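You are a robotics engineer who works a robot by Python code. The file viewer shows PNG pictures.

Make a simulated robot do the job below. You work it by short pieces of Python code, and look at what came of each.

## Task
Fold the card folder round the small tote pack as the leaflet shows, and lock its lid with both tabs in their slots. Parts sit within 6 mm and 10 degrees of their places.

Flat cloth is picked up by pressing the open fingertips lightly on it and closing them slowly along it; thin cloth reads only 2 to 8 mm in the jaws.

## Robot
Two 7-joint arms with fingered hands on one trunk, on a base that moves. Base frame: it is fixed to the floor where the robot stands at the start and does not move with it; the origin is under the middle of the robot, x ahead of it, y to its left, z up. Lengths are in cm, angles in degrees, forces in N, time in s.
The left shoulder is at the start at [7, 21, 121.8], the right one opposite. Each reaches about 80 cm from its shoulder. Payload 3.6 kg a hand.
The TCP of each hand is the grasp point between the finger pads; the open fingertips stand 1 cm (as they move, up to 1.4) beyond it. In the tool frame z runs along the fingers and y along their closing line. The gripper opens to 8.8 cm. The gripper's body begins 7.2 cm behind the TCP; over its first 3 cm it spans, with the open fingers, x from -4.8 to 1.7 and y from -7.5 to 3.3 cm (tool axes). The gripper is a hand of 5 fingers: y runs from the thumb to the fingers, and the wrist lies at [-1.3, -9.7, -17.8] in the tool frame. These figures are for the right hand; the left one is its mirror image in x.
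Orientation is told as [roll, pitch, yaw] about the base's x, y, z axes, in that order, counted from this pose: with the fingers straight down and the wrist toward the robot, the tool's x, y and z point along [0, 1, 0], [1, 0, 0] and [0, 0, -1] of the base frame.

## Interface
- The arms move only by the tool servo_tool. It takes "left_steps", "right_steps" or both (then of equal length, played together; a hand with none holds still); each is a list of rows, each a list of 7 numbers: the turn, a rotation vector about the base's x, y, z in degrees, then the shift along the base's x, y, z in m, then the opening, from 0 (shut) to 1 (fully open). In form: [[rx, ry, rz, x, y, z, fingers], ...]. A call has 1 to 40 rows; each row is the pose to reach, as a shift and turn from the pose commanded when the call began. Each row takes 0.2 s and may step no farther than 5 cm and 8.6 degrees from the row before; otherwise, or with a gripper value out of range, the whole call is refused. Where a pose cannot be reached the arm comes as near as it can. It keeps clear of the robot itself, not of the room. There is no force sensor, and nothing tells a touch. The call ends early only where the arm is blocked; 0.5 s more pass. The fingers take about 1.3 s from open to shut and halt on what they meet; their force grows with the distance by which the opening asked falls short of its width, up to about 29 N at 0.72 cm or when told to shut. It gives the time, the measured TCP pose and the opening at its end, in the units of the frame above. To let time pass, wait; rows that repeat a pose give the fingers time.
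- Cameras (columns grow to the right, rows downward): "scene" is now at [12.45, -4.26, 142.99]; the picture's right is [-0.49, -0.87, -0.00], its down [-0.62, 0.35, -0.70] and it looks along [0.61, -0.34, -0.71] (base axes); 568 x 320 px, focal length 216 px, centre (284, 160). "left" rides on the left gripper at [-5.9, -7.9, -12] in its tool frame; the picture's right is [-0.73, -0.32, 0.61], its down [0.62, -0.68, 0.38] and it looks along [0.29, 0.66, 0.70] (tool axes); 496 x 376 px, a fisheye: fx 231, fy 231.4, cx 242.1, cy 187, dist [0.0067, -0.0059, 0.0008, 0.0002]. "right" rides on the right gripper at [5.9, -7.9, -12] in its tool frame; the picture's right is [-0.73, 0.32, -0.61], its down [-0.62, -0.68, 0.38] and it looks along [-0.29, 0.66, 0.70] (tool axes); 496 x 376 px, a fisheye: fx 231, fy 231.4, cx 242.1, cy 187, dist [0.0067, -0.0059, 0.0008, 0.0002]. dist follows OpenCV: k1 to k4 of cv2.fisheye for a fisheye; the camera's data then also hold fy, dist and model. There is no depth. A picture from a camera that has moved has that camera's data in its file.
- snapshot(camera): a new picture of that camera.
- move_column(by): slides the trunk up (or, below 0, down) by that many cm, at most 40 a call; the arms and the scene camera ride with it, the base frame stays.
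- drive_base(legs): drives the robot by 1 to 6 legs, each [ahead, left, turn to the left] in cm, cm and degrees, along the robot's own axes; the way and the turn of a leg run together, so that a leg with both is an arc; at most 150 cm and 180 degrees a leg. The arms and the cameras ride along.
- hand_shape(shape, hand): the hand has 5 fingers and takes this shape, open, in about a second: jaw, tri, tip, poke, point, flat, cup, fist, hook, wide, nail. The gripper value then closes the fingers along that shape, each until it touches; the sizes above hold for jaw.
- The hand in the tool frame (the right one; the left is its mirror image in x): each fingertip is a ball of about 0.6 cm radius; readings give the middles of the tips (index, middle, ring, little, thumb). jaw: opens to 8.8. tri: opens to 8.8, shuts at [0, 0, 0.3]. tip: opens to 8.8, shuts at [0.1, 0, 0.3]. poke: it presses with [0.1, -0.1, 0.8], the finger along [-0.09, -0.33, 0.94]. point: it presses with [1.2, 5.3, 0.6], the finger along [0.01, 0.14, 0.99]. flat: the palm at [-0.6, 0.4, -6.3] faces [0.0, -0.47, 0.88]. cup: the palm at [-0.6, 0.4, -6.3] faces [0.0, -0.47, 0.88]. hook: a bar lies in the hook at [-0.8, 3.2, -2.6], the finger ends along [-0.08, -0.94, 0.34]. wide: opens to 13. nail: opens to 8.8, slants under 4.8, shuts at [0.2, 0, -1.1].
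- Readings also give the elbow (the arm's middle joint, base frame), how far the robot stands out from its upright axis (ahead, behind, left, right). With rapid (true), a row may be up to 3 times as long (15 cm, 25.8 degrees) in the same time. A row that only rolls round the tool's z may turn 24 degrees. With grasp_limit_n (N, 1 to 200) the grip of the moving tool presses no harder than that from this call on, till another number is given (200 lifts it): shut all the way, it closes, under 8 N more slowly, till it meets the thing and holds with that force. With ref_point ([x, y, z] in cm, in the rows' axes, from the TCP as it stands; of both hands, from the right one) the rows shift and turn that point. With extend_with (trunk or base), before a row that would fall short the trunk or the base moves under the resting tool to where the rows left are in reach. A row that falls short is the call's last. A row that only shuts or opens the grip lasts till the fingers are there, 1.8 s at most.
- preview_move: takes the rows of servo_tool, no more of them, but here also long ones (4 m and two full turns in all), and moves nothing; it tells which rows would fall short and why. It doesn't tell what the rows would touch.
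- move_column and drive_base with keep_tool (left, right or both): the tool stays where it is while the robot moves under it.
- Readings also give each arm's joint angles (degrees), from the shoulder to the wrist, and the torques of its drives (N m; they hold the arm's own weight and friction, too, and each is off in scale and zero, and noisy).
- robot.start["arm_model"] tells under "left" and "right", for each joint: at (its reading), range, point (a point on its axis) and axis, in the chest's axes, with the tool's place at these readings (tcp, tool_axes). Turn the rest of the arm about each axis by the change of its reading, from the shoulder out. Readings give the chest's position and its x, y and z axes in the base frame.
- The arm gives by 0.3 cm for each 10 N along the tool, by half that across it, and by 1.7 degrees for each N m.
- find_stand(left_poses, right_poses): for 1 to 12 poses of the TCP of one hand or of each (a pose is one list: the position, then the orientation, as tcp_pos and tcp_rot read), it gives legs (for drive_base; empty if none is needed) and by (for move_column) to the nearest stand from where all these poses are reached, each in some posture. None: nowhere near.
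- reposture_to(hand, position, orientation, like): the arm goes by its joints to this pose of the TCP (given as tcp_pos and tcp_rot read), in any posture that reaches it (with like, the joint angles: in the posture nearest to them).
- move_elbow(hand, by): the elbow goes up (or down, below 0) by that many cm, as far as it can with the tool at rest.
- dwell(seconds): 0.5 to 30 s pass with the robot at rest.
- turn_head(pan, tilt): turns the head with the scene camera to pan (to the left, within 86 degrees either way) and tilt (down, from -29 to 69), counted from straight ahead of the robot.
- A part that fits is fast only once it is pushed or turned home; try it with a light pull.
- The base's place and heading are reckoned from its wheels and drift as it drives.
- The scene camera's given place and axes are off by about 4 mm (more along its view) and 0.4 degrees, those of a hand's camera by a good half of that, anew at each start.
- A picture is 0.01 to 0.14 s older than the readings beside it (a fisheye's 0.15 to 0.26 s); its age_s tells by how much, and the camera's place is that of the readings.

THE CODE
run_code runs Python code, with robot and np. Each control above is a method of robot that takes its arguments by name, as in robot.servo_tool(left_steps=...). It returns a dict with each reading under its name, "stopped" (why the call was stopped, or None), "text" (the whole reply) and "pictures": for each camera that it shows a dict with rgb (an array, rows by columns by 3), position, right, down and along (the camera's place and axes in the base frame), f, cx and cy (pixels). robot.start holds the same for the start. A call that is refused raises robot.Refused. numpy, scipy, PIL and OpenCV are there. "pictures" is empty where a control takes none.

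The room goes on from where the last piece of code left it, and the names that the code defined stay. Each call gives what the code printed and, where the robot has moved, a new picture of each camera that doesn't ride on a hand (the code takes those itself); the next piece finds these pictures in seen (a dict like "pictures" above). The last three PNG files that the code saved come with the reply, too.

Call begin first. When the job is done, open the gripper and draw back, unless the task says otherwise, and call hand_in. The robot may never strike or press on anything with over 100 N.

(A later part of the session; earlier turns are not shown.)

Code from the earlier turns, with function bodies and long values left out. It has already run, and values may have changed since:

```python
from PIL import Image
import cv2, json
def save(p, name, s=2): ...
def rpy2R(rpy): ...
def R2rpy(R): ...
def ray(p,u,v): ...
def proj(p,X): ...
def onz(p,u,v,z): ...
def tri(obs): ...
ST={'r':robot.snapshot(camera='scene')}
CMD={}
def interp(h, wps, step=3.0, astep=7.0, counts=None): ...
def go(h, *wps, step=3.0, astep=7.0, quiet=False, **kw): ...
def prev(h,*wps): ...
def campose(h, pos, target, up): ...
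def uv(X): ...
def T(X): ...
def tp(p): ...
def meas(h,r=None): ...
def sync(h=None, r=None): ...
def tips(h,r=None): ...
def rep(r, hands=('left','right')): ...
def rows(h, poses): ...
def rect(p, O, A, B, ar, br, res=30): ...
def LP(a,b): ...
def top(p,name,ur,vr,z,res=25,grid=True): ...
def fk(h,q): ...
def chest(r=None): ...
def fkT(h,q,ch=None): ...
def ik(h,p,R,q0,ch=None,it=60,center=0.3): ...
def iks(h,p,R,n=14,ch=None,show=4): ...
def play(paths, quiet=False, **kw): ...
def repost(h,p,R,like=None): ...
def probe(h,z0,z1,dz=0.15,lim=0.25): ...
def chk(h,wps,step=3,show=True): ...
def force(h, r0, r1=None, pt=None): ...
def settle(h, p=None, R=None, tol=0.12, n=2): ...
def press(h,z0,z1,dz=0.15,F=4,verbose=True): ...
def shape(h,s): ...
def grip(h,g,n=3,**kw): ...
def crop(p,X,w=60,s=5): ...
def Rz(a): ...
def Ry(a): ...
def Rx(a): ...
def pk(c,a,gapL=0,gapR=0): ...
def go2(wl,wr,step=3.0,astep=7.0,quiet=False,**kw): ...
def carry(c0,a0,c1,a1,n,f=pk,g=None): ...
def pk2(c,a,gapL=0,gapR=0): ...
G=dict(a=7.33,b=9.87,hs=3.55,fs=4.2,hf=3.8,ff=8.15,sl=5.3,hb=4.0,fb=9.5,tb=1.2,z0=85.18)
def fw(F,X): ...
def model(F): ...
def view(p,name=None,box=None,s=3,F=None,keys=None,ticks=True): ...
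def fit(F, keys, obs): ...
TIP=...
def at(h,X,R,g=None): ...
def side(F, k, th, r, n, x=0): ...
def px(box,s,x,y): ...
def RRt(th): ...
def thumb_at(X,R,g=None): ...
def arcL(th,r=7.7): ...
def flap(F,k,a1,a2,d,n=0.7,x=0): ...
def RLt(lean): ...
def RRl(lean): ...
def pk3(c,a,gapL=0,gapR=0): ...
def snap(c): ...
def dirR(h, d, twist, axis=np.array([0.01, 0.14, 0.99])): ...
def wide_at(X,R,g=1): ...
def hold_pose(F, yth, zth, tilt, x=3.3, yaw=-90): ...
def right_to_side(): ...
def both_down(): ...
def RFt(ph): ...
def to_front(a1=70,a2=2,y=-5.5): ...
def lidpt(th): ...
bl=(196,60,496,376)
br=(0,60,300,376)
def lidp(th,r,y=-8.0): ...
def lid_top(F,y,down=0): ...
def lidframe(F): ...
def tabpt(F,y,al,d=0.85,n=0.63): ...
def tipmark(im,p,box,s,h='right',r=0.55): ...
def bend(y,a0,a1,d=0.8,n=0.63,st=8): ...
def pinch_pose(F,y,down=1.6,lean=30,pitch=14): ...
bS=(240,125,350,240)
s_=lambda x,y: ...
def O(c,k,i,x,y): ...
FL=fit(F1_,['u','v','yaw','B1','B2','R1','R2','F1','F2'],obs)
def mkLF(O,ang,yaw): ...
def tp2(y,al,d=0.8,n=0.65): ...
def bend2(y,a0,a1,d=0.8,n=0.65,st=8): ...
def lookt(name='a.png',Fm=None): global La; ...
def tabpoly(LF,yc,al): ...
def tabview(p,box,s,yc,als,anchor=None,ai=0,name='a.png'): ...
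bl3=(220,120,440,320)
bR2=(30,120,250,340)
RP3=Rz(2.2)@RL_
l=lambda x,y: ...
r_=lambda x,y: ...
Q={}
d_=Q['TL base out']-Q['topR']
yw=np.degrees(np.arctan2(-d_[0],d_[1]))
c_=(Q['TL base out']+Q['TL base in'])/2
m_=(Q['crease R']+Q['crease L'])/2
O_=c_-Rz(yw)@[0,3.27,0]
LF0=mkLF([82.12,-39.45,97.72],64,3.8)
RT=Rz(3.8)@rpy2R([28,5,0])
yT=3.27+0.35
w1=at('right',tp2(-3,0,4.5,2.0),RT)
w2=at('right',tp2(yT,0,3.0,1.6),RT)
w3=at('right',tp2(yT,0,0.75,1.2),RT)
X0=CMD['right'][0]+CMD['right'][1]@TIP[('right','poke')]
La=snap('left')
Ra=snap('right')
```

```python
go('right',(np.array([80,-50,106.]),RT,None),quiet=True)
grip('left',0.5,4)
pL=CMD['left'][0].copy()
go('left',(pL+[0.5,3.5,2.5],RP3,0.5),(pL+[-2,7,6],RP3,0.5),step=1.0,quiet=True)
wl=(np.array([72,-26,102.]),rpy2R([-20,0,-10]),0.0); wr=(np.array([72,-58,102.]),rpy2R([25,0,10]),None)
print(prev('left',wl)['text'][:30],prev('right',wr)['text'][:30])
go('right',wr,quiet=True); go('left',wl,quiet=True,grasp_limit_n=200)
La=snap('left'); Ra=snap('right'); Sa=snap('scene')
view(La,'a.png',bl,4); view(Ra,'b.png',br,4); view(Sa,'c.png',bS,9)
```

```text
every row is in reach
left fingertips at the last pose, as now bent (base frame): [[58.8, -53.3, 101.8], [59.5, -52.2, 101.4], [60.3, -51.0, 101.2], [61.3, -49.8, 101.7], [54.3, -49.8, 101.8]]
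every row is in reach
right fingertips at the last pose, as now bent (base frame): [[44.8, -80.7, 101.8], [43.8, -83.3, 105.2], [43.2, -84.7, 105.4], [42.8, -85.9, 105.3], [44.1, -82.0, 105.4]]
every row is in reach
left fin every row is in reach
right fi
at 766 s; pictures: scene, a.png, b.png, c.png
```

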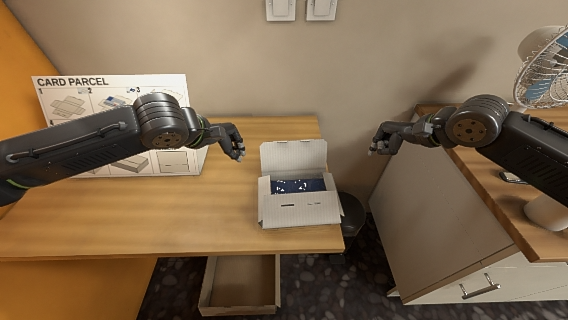

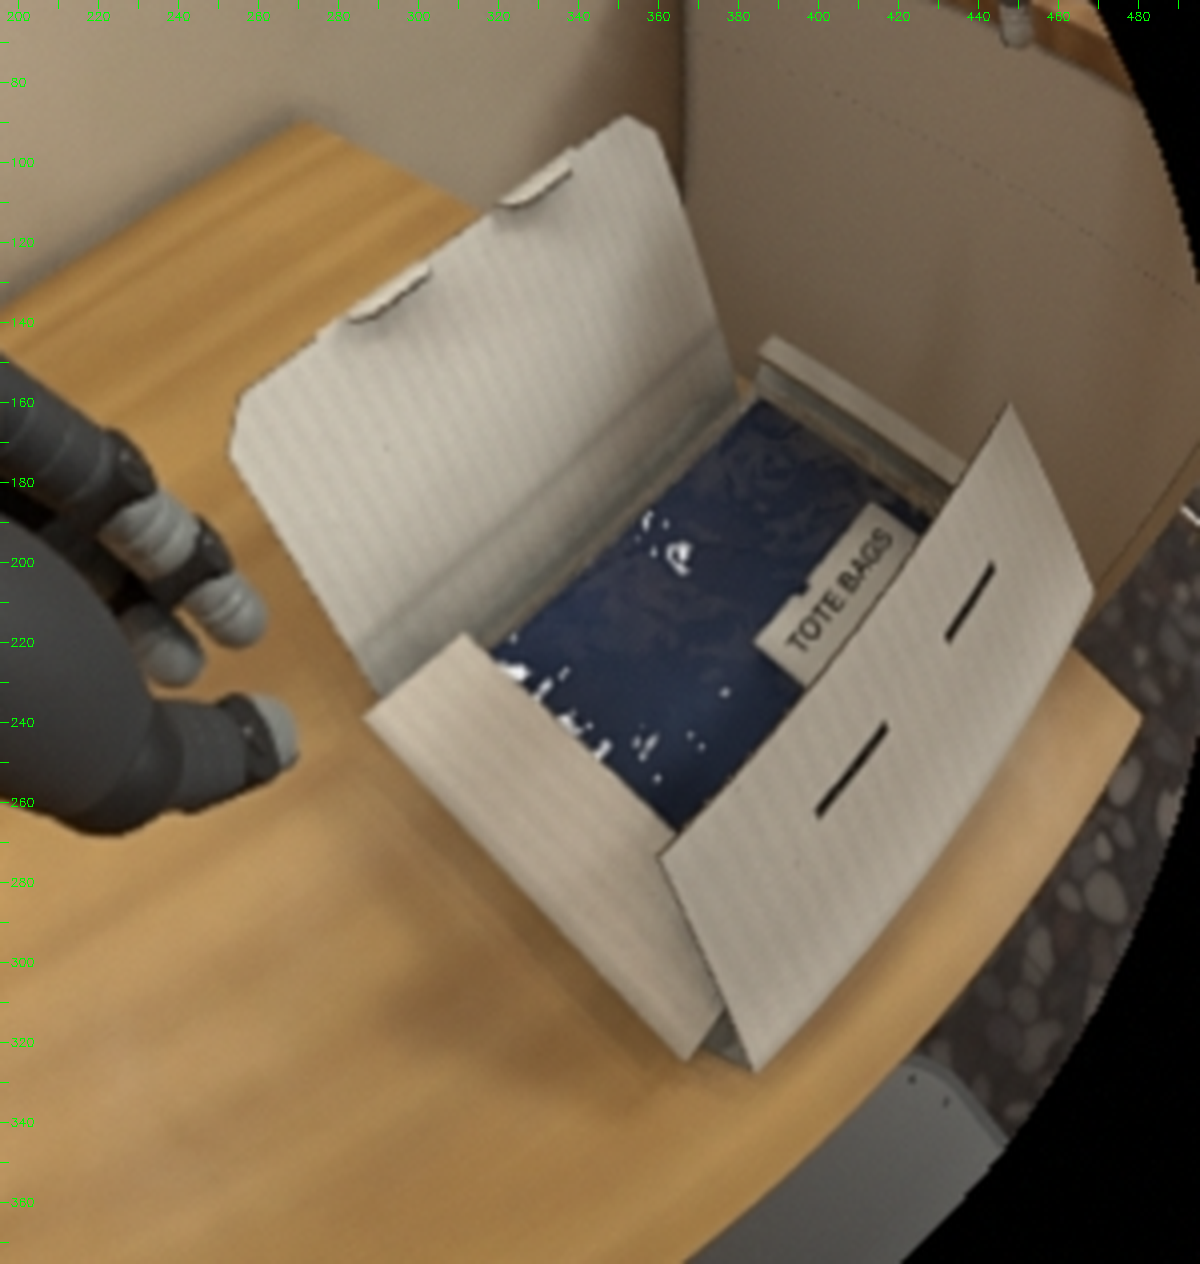

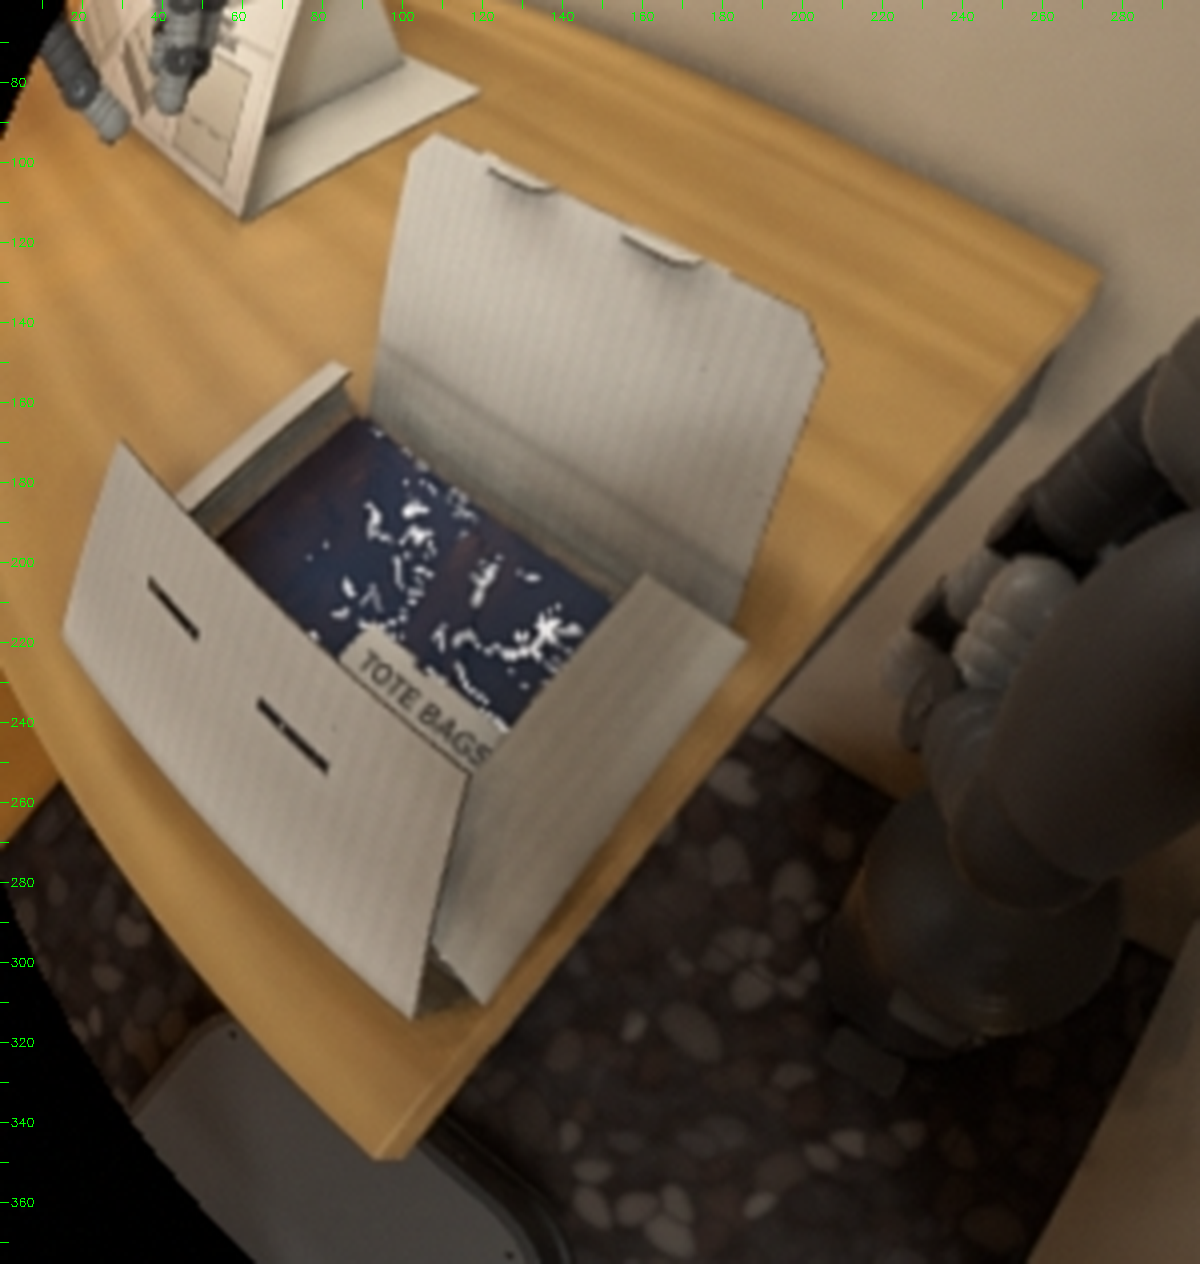

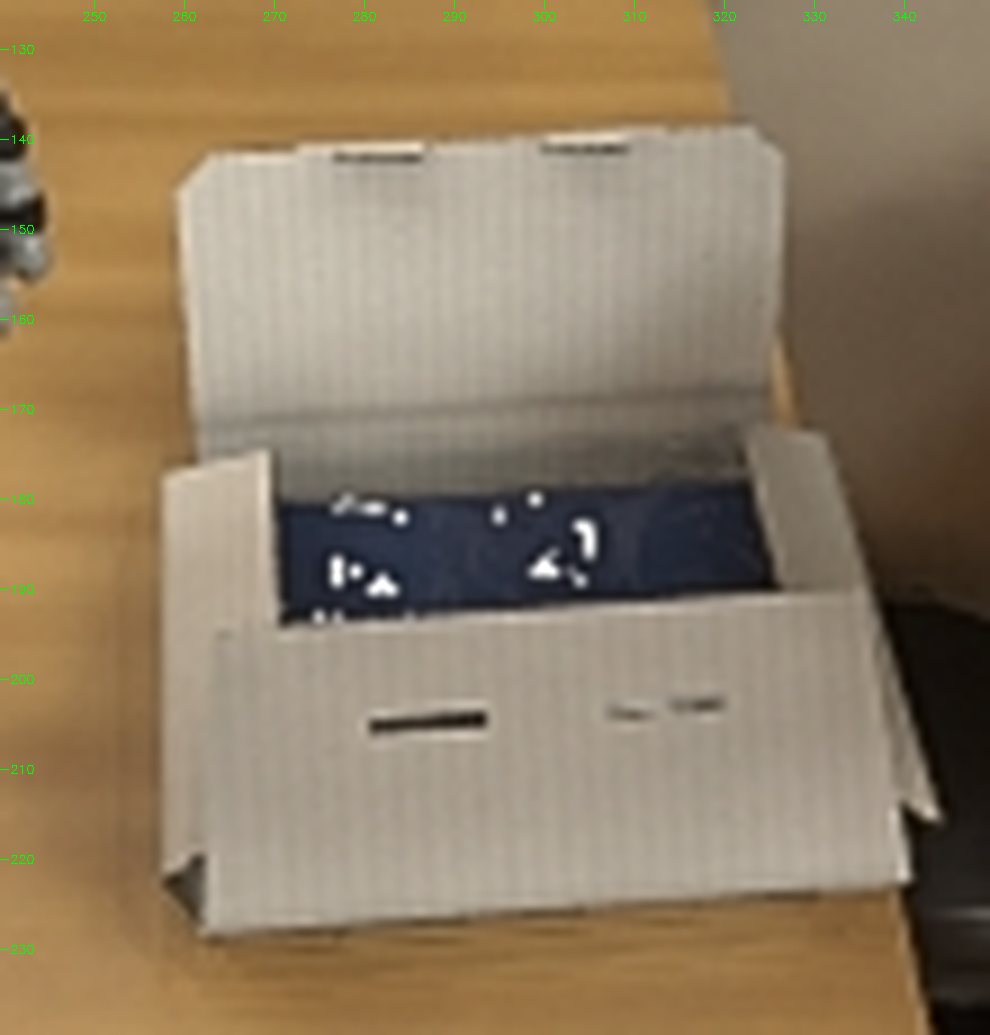

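```python
l=lambda x,y:(La,)+px(bl,4,x,y); r_=lambda x,y:(Ra,)+px(br,4,x,y); s_=lambda x,y:(Sa,)+px(bS,9,x,y)
def O(c,k,i,x,y):
    p,a,b=c(x,y); return (p,k,i,a,b)
obs=[O(l,'Bf',1,229,455),O(l,'Bf',2,243,392),O(l,'Bf',3,627,114),O(l,'Bf',4,656,130),O(l,'Bf',0,356,650),O(l,'Bf',5,716,325),
 O(l,'Lw',2,363,717),O(l,'Lw',1,686,1062),O(l,'Lf',2,466,632),O(l,'Rw',2,773,335),O(l,'Rf',2,758,355),
 O(l,'Fw',1,756,1073),O(l,'Fw',2,1095,594),O(l,'Ff',1,658,854),O(l,'Ff',2,1010,402),
 O(r_,'Bf',1,411,157),O(r_,'Bf',2,436,133),O(r_,'Bf',3,806,313),O(r_,'Bf',4,826,362),O(r_,'Bf',0,379,345),O(r_,'Bf',5,750,580),
 O(r_,'Lw',2,335,361),O(r_,'Lf',2,352,375),O(r_,'Rw',2,748,645),O(r_,'Rw',1,484,1006),O(r_,'Rf',2,647,573),
 O(r_,'Fw',1,63,634),O(r_,'Fw',2,413,1019),O(r_,'Ff',1,121,439),O(r_,'Ff',2,471,773),
 O(s_,'Fw',1,202,937),O(s_,'Fw',2,912,882),O(s_,'Lw',1,163,880),O(s_,'Rw',1,942,824),O(s_,'Lw',2,163,477),O(s_,'Rw',2,824,433),O(s_,'Lf',2,272,450),O(s_,'Rf',2,746,425),O(s_,'Bf',2,212,155),O(s_,'Bf',3,755,126)]
F=dict(FL); F.update(TL=88,TR=88)
F=fit(F,['u','v','yaw','B1','B2','R1','R2','L1','L2','F1','F2'],obs)
for n,o in {'Lw back top':[l(363,717),r_(335,361),s_(163,477)],'Lf back tip':[l(466,632),r_(352,375),s_(272,450)],'Rw back top':[l(773,335),r_(748,645),s_(824,433)],'Rf back tip':[l(758,355),r_(647,573),s_(746,425)],'Lw front top':[l(686,1062),s_(163,880)],'Rw front top':[r_(484,1006),s_(942,824)],'FwL':[l(756,1073),r_(63,634)],'FwR':[l(1095,594),r_(413,1019)],'FfL':[l(658,854),r_(121,439)],'FfR':[l(1010,402),r_(471,773)],'BcL':[l(356,650),r_(379,345)],'BcR':[l(716,325),r_(750,580)]}.items():
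    X,e=tri(o); print(n,np.round(Rz(-F['yaw'])@(X-[F['u'],F['v'],G['z0']]),2),e)
view(La,'a.png',bl,4,F); view(Ra,'b.png',br,4,F)
```

```text
{'u': 69.25, 'v': -40.38, 'yaw': 3.75, 'B1': 63.63, 'B2': 3.26, 'R1': 69.58, 'R2': 75.71, 'L1': 73.1, 'L2': 75.9, 'F1': 67.99, 'F2': 69.88} res [-0.4  0.6 -0.8  2.1  0.4  0.1  0.4  0.1 -1.2  1.5  0.6 -0.  -0.3 -0.4  0.7  0.8 -0.5  0.2 -0.9 -0.1 -1.1 -0.7 -1.4 -0.2 -0.8 -0.7 -0.5  1.4 -0.2 -0.1  0.2
 -1.2 -0.2 -0.3  1.5  1.1  1.4  1.5  0.3 -0.3  0.7  1.   0.4  0.   0.8 -0.3  1.5 -0.5 -0.6  1.6  0.5 -0.1 -0.2  0.4  1.3  0.9 -0.3 -0.2  0.8  1.3 -0.4 -0.7
 -1.1 -0.1 -0.1  0.8 -1.2  1.3  0.3 -0.2 -0.6  0.7 -0.   0.4 -1.5 -0.2 -0.1  0.8 -0.3  1. ]
Lw back top [ 7.24 10.94  3.46] [array([-0.1,  0.1]), array([-0.2,  0. ]), array([ 0.1, -0. ])]
Lf back tip [6.16 7.27 5.74] [array([ 0.2, -0. ]), array([ 0.1, -0.6]), array([0. , 0.3])]
Rw back top [  7.12 -11.09   3.64] [array([ 0.4, -0.8]), array([ 0.6, -0.6]), array([-0.4,  0.6])]
Rf back tip [ 6.09 -7.8   5.83] [array([ 0.6, -1.2]), array([0.5, 1. ]), array([-0.9,  0.1])]
Lw front top [-7.19 10.89  3.52] [array([ 0.2, -0.2]), array([-0.1,  0. ])]
Rw front top [ -7.2  -11.27   3.87] [array([0.1, 0.9]), array([-0.3, -0.3])]
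FwL [-8.77  9.79  3.65] [array([-0.5, -0.6]), array([-0.5,  0.3])]
FwR [-8.82 -9.72  3.68] [array([-0.3, -0.3]), array([-0.4,  0.4])]
FfL [-2.68  8.95  9.03] [array([0.2, 0.2]), array([ 0.1, -0.1])]
FfR [-2.71 -8.97  9.1 ] [array([-0.2, -0.2]), array([-0.3,  0.3])]
BcL [8.97 9.66 3.81] [array([0.4, 0.4]), array([ 0.2, -0.3])]
BcR [ 9.14 -9.73  3.67] [array([ 0., -0.]), array([-0., -0.])]
at 766 s; pictures: a.png, b.png
```

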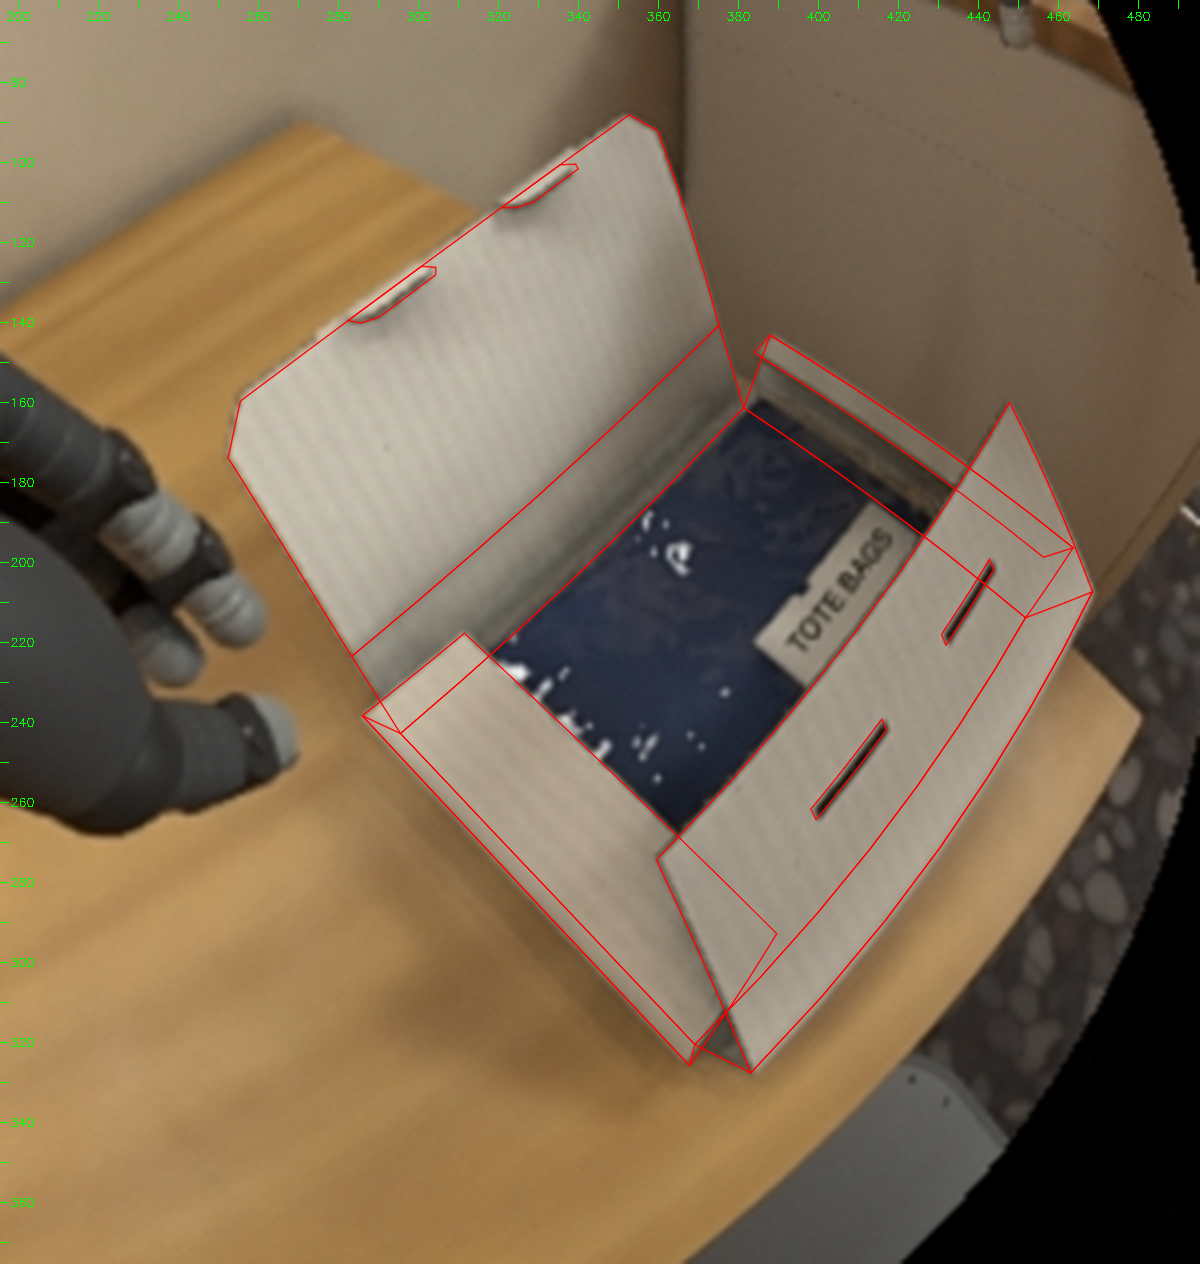

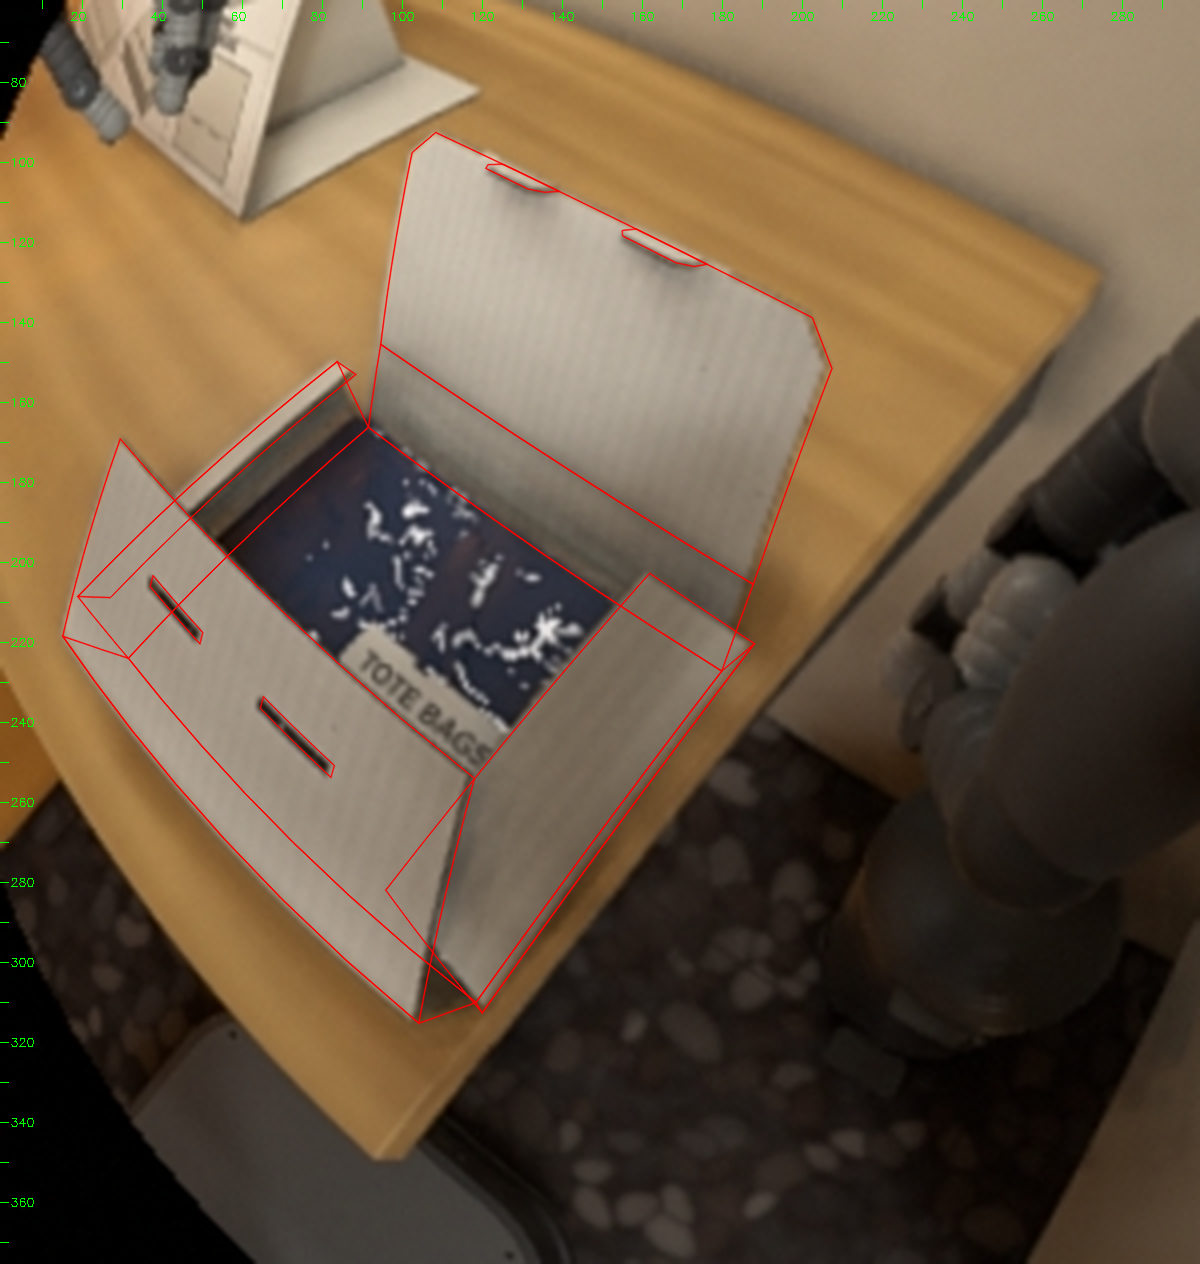

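```python
def over(p,box,s,polys,name,cols=None):
    im=view(p,None,box,s)
    for j,pl in enumerate(polys):
        pl=np.array(pl)
        for i in range(len(pl)):
            seg=np.linspace(pl[i],pl[(i+1)%len(pl)],8); q=(proj(p,seg)+0.5-box[:2])*s-0.5
            cv2.polylines(im,[np.round(q*8).astype(np.int32)],False,(cols or [(255,0,0),(0,255,0),(0,128,255),(255,255,0)]*5)[j],1,cv2.LINE_AA,3)
    Image.fromarray(im).save(name)
pk=fw(F,[[6.85,9.3,2.77],[6.85,-9.3,2.77],[-6.85,-9.3,2.77],[-6.85,9.3,2.77]])
over(La,(300,130,450,280),7,[pk],'a.png'); over(Ra,(30,130,180,280),7,[pk],'b.png')
```

```text
at 766 s; pictures: a.png, b.png
```

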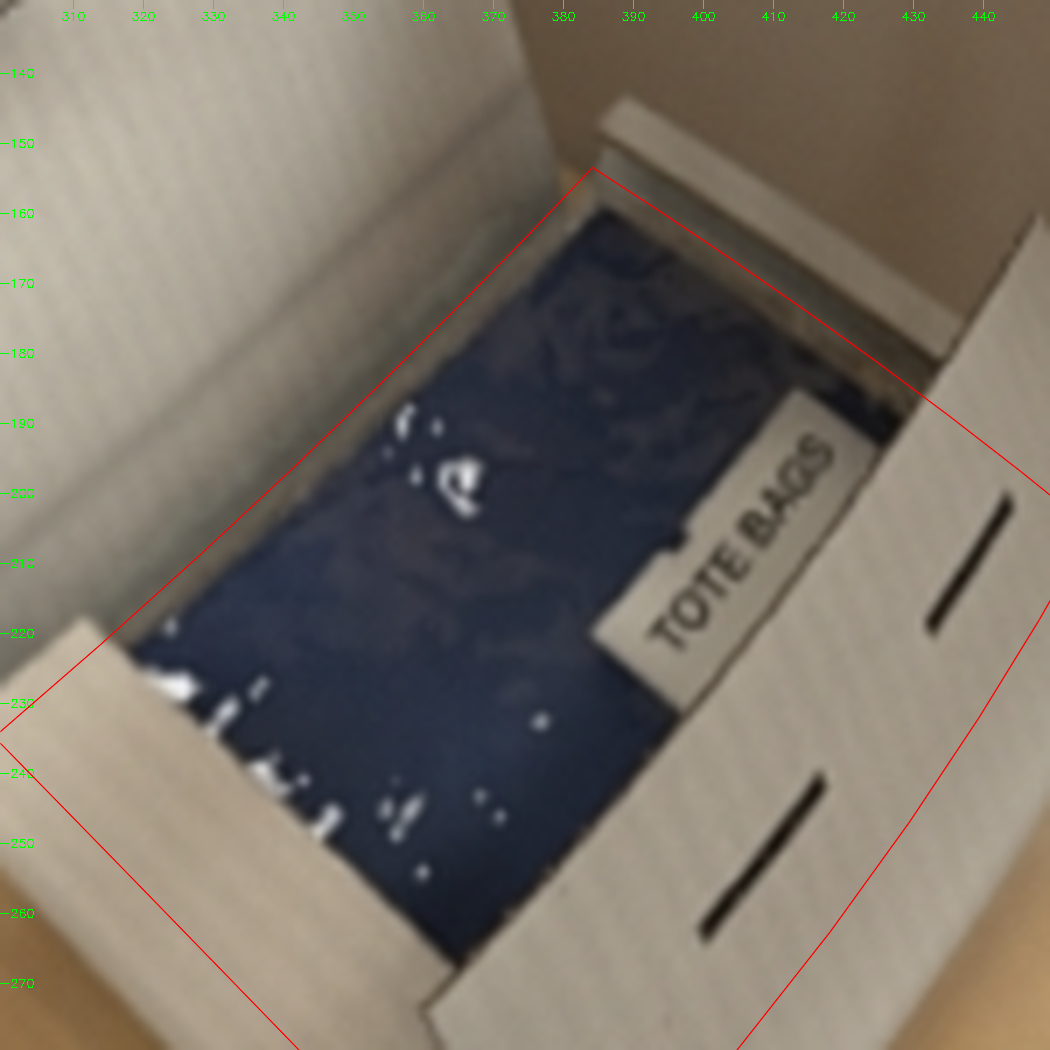

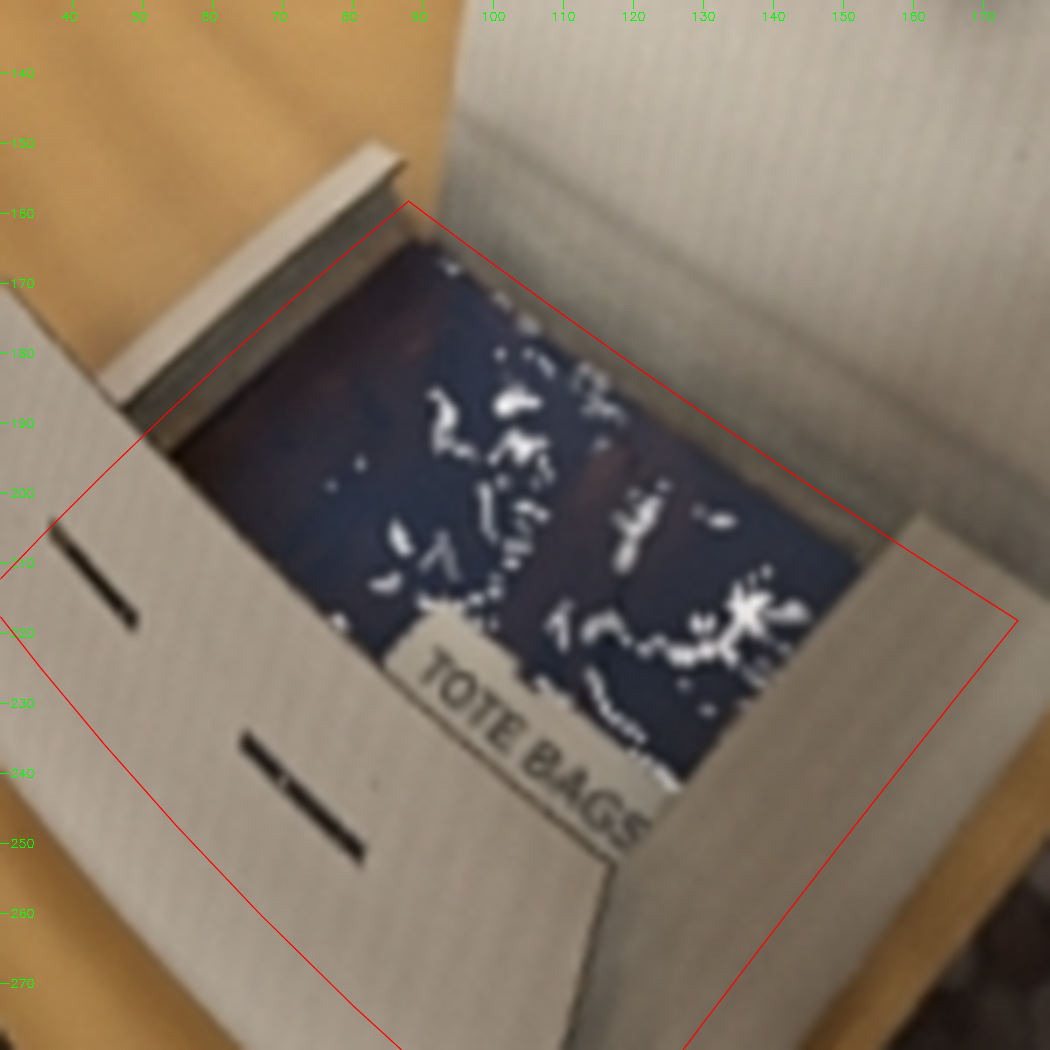

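```python
shape('left','poke'); grip('left',0.0,8); print(ST['r']['left_fingertips'], ST['r']['right_fingertips'], CMD['right'][2])
def Rh(h,lean,pitch,yaw=0):
    s=1 if h=='right' else -1
    return Rz(F['yaw']+yaw)@Ry(pitch)@Rx(s*lean)@rpy2R([0,0,0])
for lean,pitch,yaw in [(28,-12,0),(28,-12,15),(25,-10,25),(35,-10,15)]:
    R=Rh('right',lean,pitch,yaw); print('R',lean,pitch,yaw)
    wps=[at('right',flap(F,'F',68,70,3,3,-6)+[0,0,2],R),at('right',flap(F,'F',68,70,3,0.7,-6),R),at('right',flap(F,'F',88,90,3,0.7,-6),R)]
    print(chk('right',wps)); print('cam',Rz(-F['yaw'])@(wps[-1][0]+R@[5.9,-7.9,-12]-[F['u'],F['v'],G['z0']]))
for lean,pitch,yaw in [(28,5,0),(28,0,-15)]:
    R=Rh('left',lean,pitch,yaw); print('L',lean,pitch,yaw)
    wps=[at('left',flap(F,'B',64,3,7.5,1.5,0)+[0,6,6],R)]+[at('left',flap(F,'B',a,b,7.5,0.7,0),R) for a,b in [(64,3),(92,20),(92,55),(90,90)]]
    print(chk('left',wps)); print('cam',Rz(-F['yaw'])@(wps[-1][0]+R@[-5.9,-7.9,-12]-[F['u'],F['v'],G['z0']]))
```

```text
[[-0.16, 0.01, 0.35], [0.78, -0.31, -3.94], [2.12, -0.59, -4.52], [3.14, -0.69, -5.16], [-0.47, -0.2, -3.51]] [[0.18, 0.14, 0.29], [-0.8, -0.31, -3.9], [-2.14, -0.54, -4.71], [-3.14, -0.66, -5.19], [0.4, -0.36, -3.45]] 1.0
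R 28 -12 0
   5 [ 61.13 -47.15  95.04] [ 28. -12.   4.] e 3.78 margin 0 [ 35.  68. -62. 144.  16. -54.  90.] elb [ 38. -85. 108.] wr [ 50. -58. 107.]
   7 [ 62.66 -47.05  91.33] [ 28. -12.   4.] e 0.00 margin 4 [ 30.  64. -61. 140.  12. -50.  88.] elb [ 38. -84. 106.] wr [ 51. -57. 104.]
   8 [ 65.16 -46.89  89.89] [ 28. -12.   4.] e 0.00 margin 10 [ 30.  61. -61. 134.  14. -47.  85.] elb [ 39. -83. 105.] wr [ 53. -57. 103.]
0.0
cam [-15.02  -6.65  16.14]
R 28 -12 15
   5 [ 61.19 -47.15  95.04] [ 28. -12.  19.] e 0.00 margin 3 [ 38.  72. -61. 141.  37. -37.  67.] elb [ 38. -85. 110.] wr [ 52. -60. 108.]
   7 [ 62.72 -47.05  91.33] [ 28. -12.  19.] e 0.00 margin 10 [ 34.  68. -62. 134.  34. -34.  65.] elb [ 38. -85. 108.] wr [ 54. -60. 104.]
   8 [ 65.22 -46.88  89.89] [ 28. -12.  19.] e 0.00 margin 16 [ 35.  64. -63. 128.  37. -32.  60.] elb [ 40. -84. 107.] wr [ 56. -60. 103.]
2.9572470962060606
cam [-14.49  -9.35  16.14]
R 25 -10 25
   5 [ 61.22 -47.13  95.06] [ 25. -10.  29.] e 0.00 margin 7 [ 44.  71. -63. 137.  56. -37.  46.] elb [ 39. -85. 110.] wr [ 55. -61. 109.]
   7 [ 62.76 -47.03  91.35] [ 25. -10.  29.] e 0.00 margin 13 [ 40.  67. -64. 131.  54. -34.  43.] elb [ 40. -84. 108.] wr [ 56. -61. 105.]
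   8 [ 65.26 -46.86  89.9 ] [ 25. -10.  29.] e 0.00 margin 20 [ 41.  63. -65. 124.  57. -33.  38.] elb [ 41. -83. 107.] wr [ 59. -60. 104.]
6.907280647391389
cam [-13.69 -10.23  16.51]
R 35 -10 15
   5 [ 61.2  -47.15  95.02] [ 35. -10.  19.] e 0.00 margin 6 [ 37.  73. -60. 138.  48. -30.  61.] elb [ 37. -86. 110.] wr [ 53. -62. 107.]
   7 [ 62.73 -47.05  91.31] [ 35. -10.  19.] e 0.00 margin 13 [ 34.  69. -61. 131.  47. -27.  58.] elb [ 38. -85. 108.] wr [ 55. -62. 103.]
   8 [ 65.23 -46.89  89.86] [ 35. -10.  19.] e 0.00 margin 20 [ 36.  65. -63. 124.  51. -26.  52.] elb [ 39. -84. 107.] wr [ 58. -61. 102.]
6.486908074615457
cam [-13.64 -10.82  16.32]
L 28 5 0
   4 [ 82.62 -33.28 101.2 ] [-28.   5.   4.] e 0.00 margin 25 [ 86.  34. -87.  94.  64. -56.  82.] elb [ 57.  -0. 117.] wr [ 74. -24. 117.]
   7 [ 81.88 -39.33  95.51] [-28.   5.   4.] e 0.00 margin 26 [ 79.  25. -88.  90.  53. -55.  89.] elb [ 58.  -5. 113.] wr [ 73. -30. 111.]
   10 [ 74.27 -39.83  96.5 ] [-28.   5.   4.] e 0.00 margin 18 [ 80.  29. -90. 109.  47. -63. 104.] elb [ 58.  -3. 114.] wr [ 65. -31. 112.]
   12 [ 70.53 -40.07  93.96] [-28.   5.   4.] e 0.00 margin 16 [ 78.  30. -93. 116.  40. -65. 110.] elb [ 57.  -2. 112.] wr [ 62. -31. 110.]
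   14 [ 69.08 -40.17  89.99] [-28.   5.   4.] e 0.00 margin 16 [ 70.  30. -93. 116.  32. -65. 111.] elb [ 56.  -2. 109.] wr [ 60. -31. 106.]
15.55587836160855
cam [-6.87  0.65 18.81]
L 28 0 -15
   4 [ 82.66 -33.28 101.2 ] [-28.   0. -11.] e 0.00 margin 31 [ 81.  35. -82.  91.  71. -50.  58.] elb [ 56.   0. 115.] wr [ 75. -22. 116.]
   7 [ 81.93 -39.33  95.51] [-28.   0. -11.] e 0.00 margin 33 [ 74.  26. -82.  88.  59. -48.  66.] elb [ 58.  -4. 111.] wr [ 74. -28. 111.]
   10 [ 74.32 -39.83  96.5 ] [-28.   0. -11.] e 0.00 margin 26 [ 73.  32. -83. 108.  49. -55.  81.] elb [ 56.  -1. 111.] wr [ 67. -29. 112.]
   12 [ 70.58 -40.08  93.96] [-28.   0. -11.] e 0.00 margin 24 [ 69.  34. -85. 115.  41. -57.  88.] elb [ 55.  -1. 109.] wr [ 63. -29. 109.]
   14 [ 69.13 -40.17  89.99] [-28.   0. -11.] e 0.00 margin 25 [ 63.  33. -85. 115.  34. -56.  89.] elb [ 54.  -1. 106.] wr [ 61. -29. 105.]
23.21555132561823
cam [-7.63  2.67 18.17]
at 769 s; pictures: scene
```

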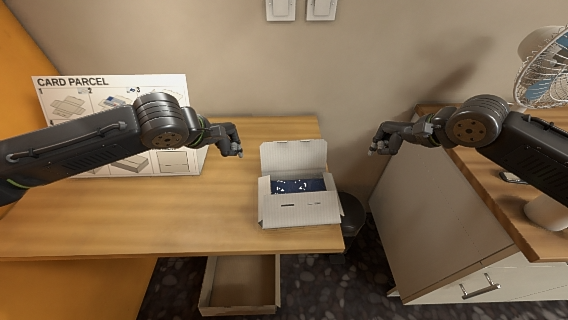

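```python
r=robot.move_column(by=7); ST['r']=r; sync('left'); sync('right'); rep(r,['left','right'])
def loc(X): return (np.array(X)-[F['u'],F['v'],G['z0']])@Rz(F['yaw'])
HP={'poke':np.array([[0.2,0.1,0.3],[0.4,1.0,-1.8],[0.6,2.0,-4],[0.8,2.7,-7],[-0.8,2.7,-5.5],[-2.2,2.6,-5.8],[-3.6,2.3,-6.2],[-0.8,0.5,-3.7],[-2.1,0.3,-4.3],[-3.1,0,-5],[0.4,-0.4,-3.5],[0,-3.5,-5]]),
    'point':np.array([[1.1,5.15,0.1],[1.1,4.8,-2],[1,4,-5],[0.8,2.8,-7.5],[-0.8,2.7,-5.5],[-2.2,2.6,-5.8],[-3.6,2.3,-6.2],[-0.8,0.5,-3.7],[-2.1,0.3,-4.3],[-3.1,0,-5],[0.4,-0.4,-3.5],[0,-3.5,-5]])}
for sh,lean,pitch,yaw in [('poke',28,-15,15),('poke',25,-20,20),('poke',28,-12,5),('point',28,0,15),('point',25,0,25),('point',30,5,20)]:
    R=Rh('right',lean,pitch,yaw); print('R',sh,lean,pitch,yaw)
    A=lambda X:(X-R@TIP[('right',sh)],R,None)
    wps=[A(flap(F,'F',68,70,3,2.5,-6)+[0,0,1]),A(flap(F,'F',68,70,3,0.7,-6)),A(flap(F,'F',88,90,3,0.7,-6))]
    print(' margin',chk('right',wps,show=False),'cam',loc(wps[-1][0]+R@[5.9,-7.9,-12]))
    Pp=loc(wps[-1][0]+HP[sh]@R.T); print(' clear of lid sweep',np.round(np.hypot(Pp[:,0]-7.2,Pp[:,2]-4)-9.6,1),'z',np.round(Pp[:,2],1))
```

```text
t=770.5 stopped=None chestz=125.5
  left pos [ 72.01 -25.95 109.1 ] rpy [-20.2   0.  -10.1] gap 0.0 | err [0. 0. 0.] 0.0deg | q [81.8, 56.0, -80.4, 122.7, 63.8, -60.2, 68.8] elbow [ 50.   8. 123.]
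  right pos [ 72.21 -57.9  109.07] rpy [24.9  0.2 10.1] gap 0.0 | err [0. 0. 0.] 0.0deg | q [60.0, 70.9, -56.3, 117.4, 80.8, -55.4, 42.0] elbow [ 41. -85. 121.]
R poke 28 -15 15
 margin 12.347736550168293 cam [-15.06  -9.51  15.57]
 clear of lid sweep [2.  1.8 1.9 3.1 1.4 0.9 0.6 2.2 2.  2.  3.5 6.3] z [ 4.6  6.7  8.9 11.7  9.7  9.3  9.   7.6  7.5  7.6  7.8  8.1]
R poke 25 -20 20
 margin 12.828070802902914 cam [-15.82 -10.06  14.57]
 clear of lid sweep [2.  1.9 2.3 3.7 1.8 1.2 0.8 2.4 2.1 2.  3.6 6.3] z [ 4.6  6.7  9.  11.9 10.   9.7  9.3  7.7  7.6  7.7  7.7  7.8]
R poke 28 -12 5
 margin 8.871119120957104 cam [-14.92  -7.57  16.14]
 clear of lid sweep [2.  1.8 1.9 3.2 1.6 1.3 1.3 2.5 2.6 2.8 3.6 6.8] z [ 4.6  6.7  8.9 11.7  9.6  9.2  8.9  7.6  7.5  7.6  7.8  8.3]
R point 28 0 15
 margin 7.786062370635904 cam [-16.72 -10.77  17.54]
 clear of lid sweep [ 2.1  2.4  3.6  5.2  4.2  3.8  3.6  6.   5.8  5.8  7.2 10.1] z [ 4.6  6.5  9.1 11.2  8.7  8.3  8.   7.1  7.   7.1  7.5  8.6]
R point 25 0 25
 margin 11.439820860847618 cam [-15.99 -12.21  17.6 ]
 clear of lid sweep [2.1 2.3 3.3 4.8 3.5 2.9 2.5 5.3 4.8 4.7 6.6 9.2] z [ 4.6  6.5  9.2 11.4  8.9  8.6  8.3  7.2  7.2  7.4  7.6  8.8]
R point 30 5 20
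 margin 11.645920191757398 cam [-15.   -11.84  18.57]
 clear of lid sweep [2.1 2.2 3.  4.4 3.4 3.  2.7 5.4 5.1 5.  6.7 9.4] z [ 4.6  6.4  9.1 11.2  8.7  8.3  7.9  7.3  7.2  7.4  7.8  9.2]
at 770 s; pictures: scene
```

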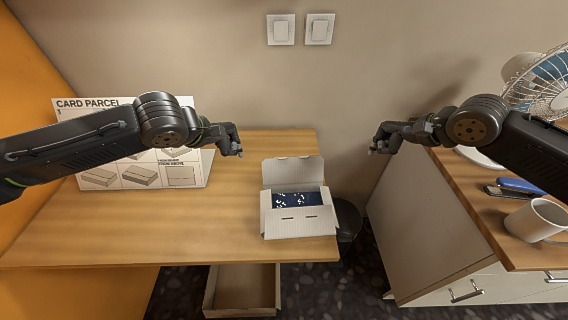

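```python
shape('right','point'); print(ST['r']['right_fingertips'])
RF=Rh('right',28,0,22)
A=lambda a1,a2,n=0.7,d=3.0,y=-6.2: at('right',flap(F,'F',a1,a2,d,n,y),RF)
w0=at('right',flap(F,'F',68,70,3,2.0,-6.2)+[1,-3,6],RF); w1=A(68,70,2.0)
print(chk('right',[w0,w1]))
prev('right',w0,w1)
go('right',w0,w1,quiet=True)
go('right',A(68,70,0.75),step=0.5,quiet=True)
path=[(69,76),(71,83),(73,89),(76,93),(80,94),(84,93),(88,91)]
go('right',*[A(a,b) for a,b in path],step=0.3)
La=snap('left'); Ra=snap('right'); 
Fc=dict(F); Fc.update(F1=88,F2=91,L1=82,L2=98,R1=80,R2=100)
view(La,'a.png',(220,120,460,376),4,Fc); view(Ra,'b.png',(60,60,320,320),4,Fc)
print(loc(tips('right')[0]))
```

```text
[[1.01, 5.32, 0.1], [-0.8, -0.58, -4.57], [-2.09, -0.77, -4.9], [-3.1, -0.8, -5.1], [1.58, 2.86, -2.25]]
   6 [ 58.62 -53.24  97.77] [28.  0. 26.] e 0.00 margin 10 [ 40.  81. -66. 134.  72. -32.  34.] elb [ 35. -87. 121.] wr [ 54. -66. 113.]
   9 [ 57.62 -50.24  91.77] [28.  0. 26.] e 0.00 margin 14 [ 31.  72. -67. 130.  53. -31.  43.] elb [ 37. -85. 116.] wr [ 53. -63. 107.]
10.400320456519808
every row is in reach
right fingertips at the last pose, as now bent (base frame): [[39.3, -67.0, 92.2], [33.7, -71.2, 95.5], [33.4, -72.5, 95.1], [33.5, -73.5, 94.8], [36.9, -67.8, 94.6]]
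t=779.0 stopped=None chestz=125.6
  right pos [ 60.9  -49.91  89.35] rpy [28.1 -0.6 25.6] gap 0.0 | err [-0.09  0.1   0.05] 0.6deg | q [35.8, 66.4, -71.7, 121.4, 56.9, -28.1, 38.7] elbow [ 39. -84. 114.]
[-4.36 -5.96  4.72]
at 779 s; pictures: scene, a.png, b.png
```

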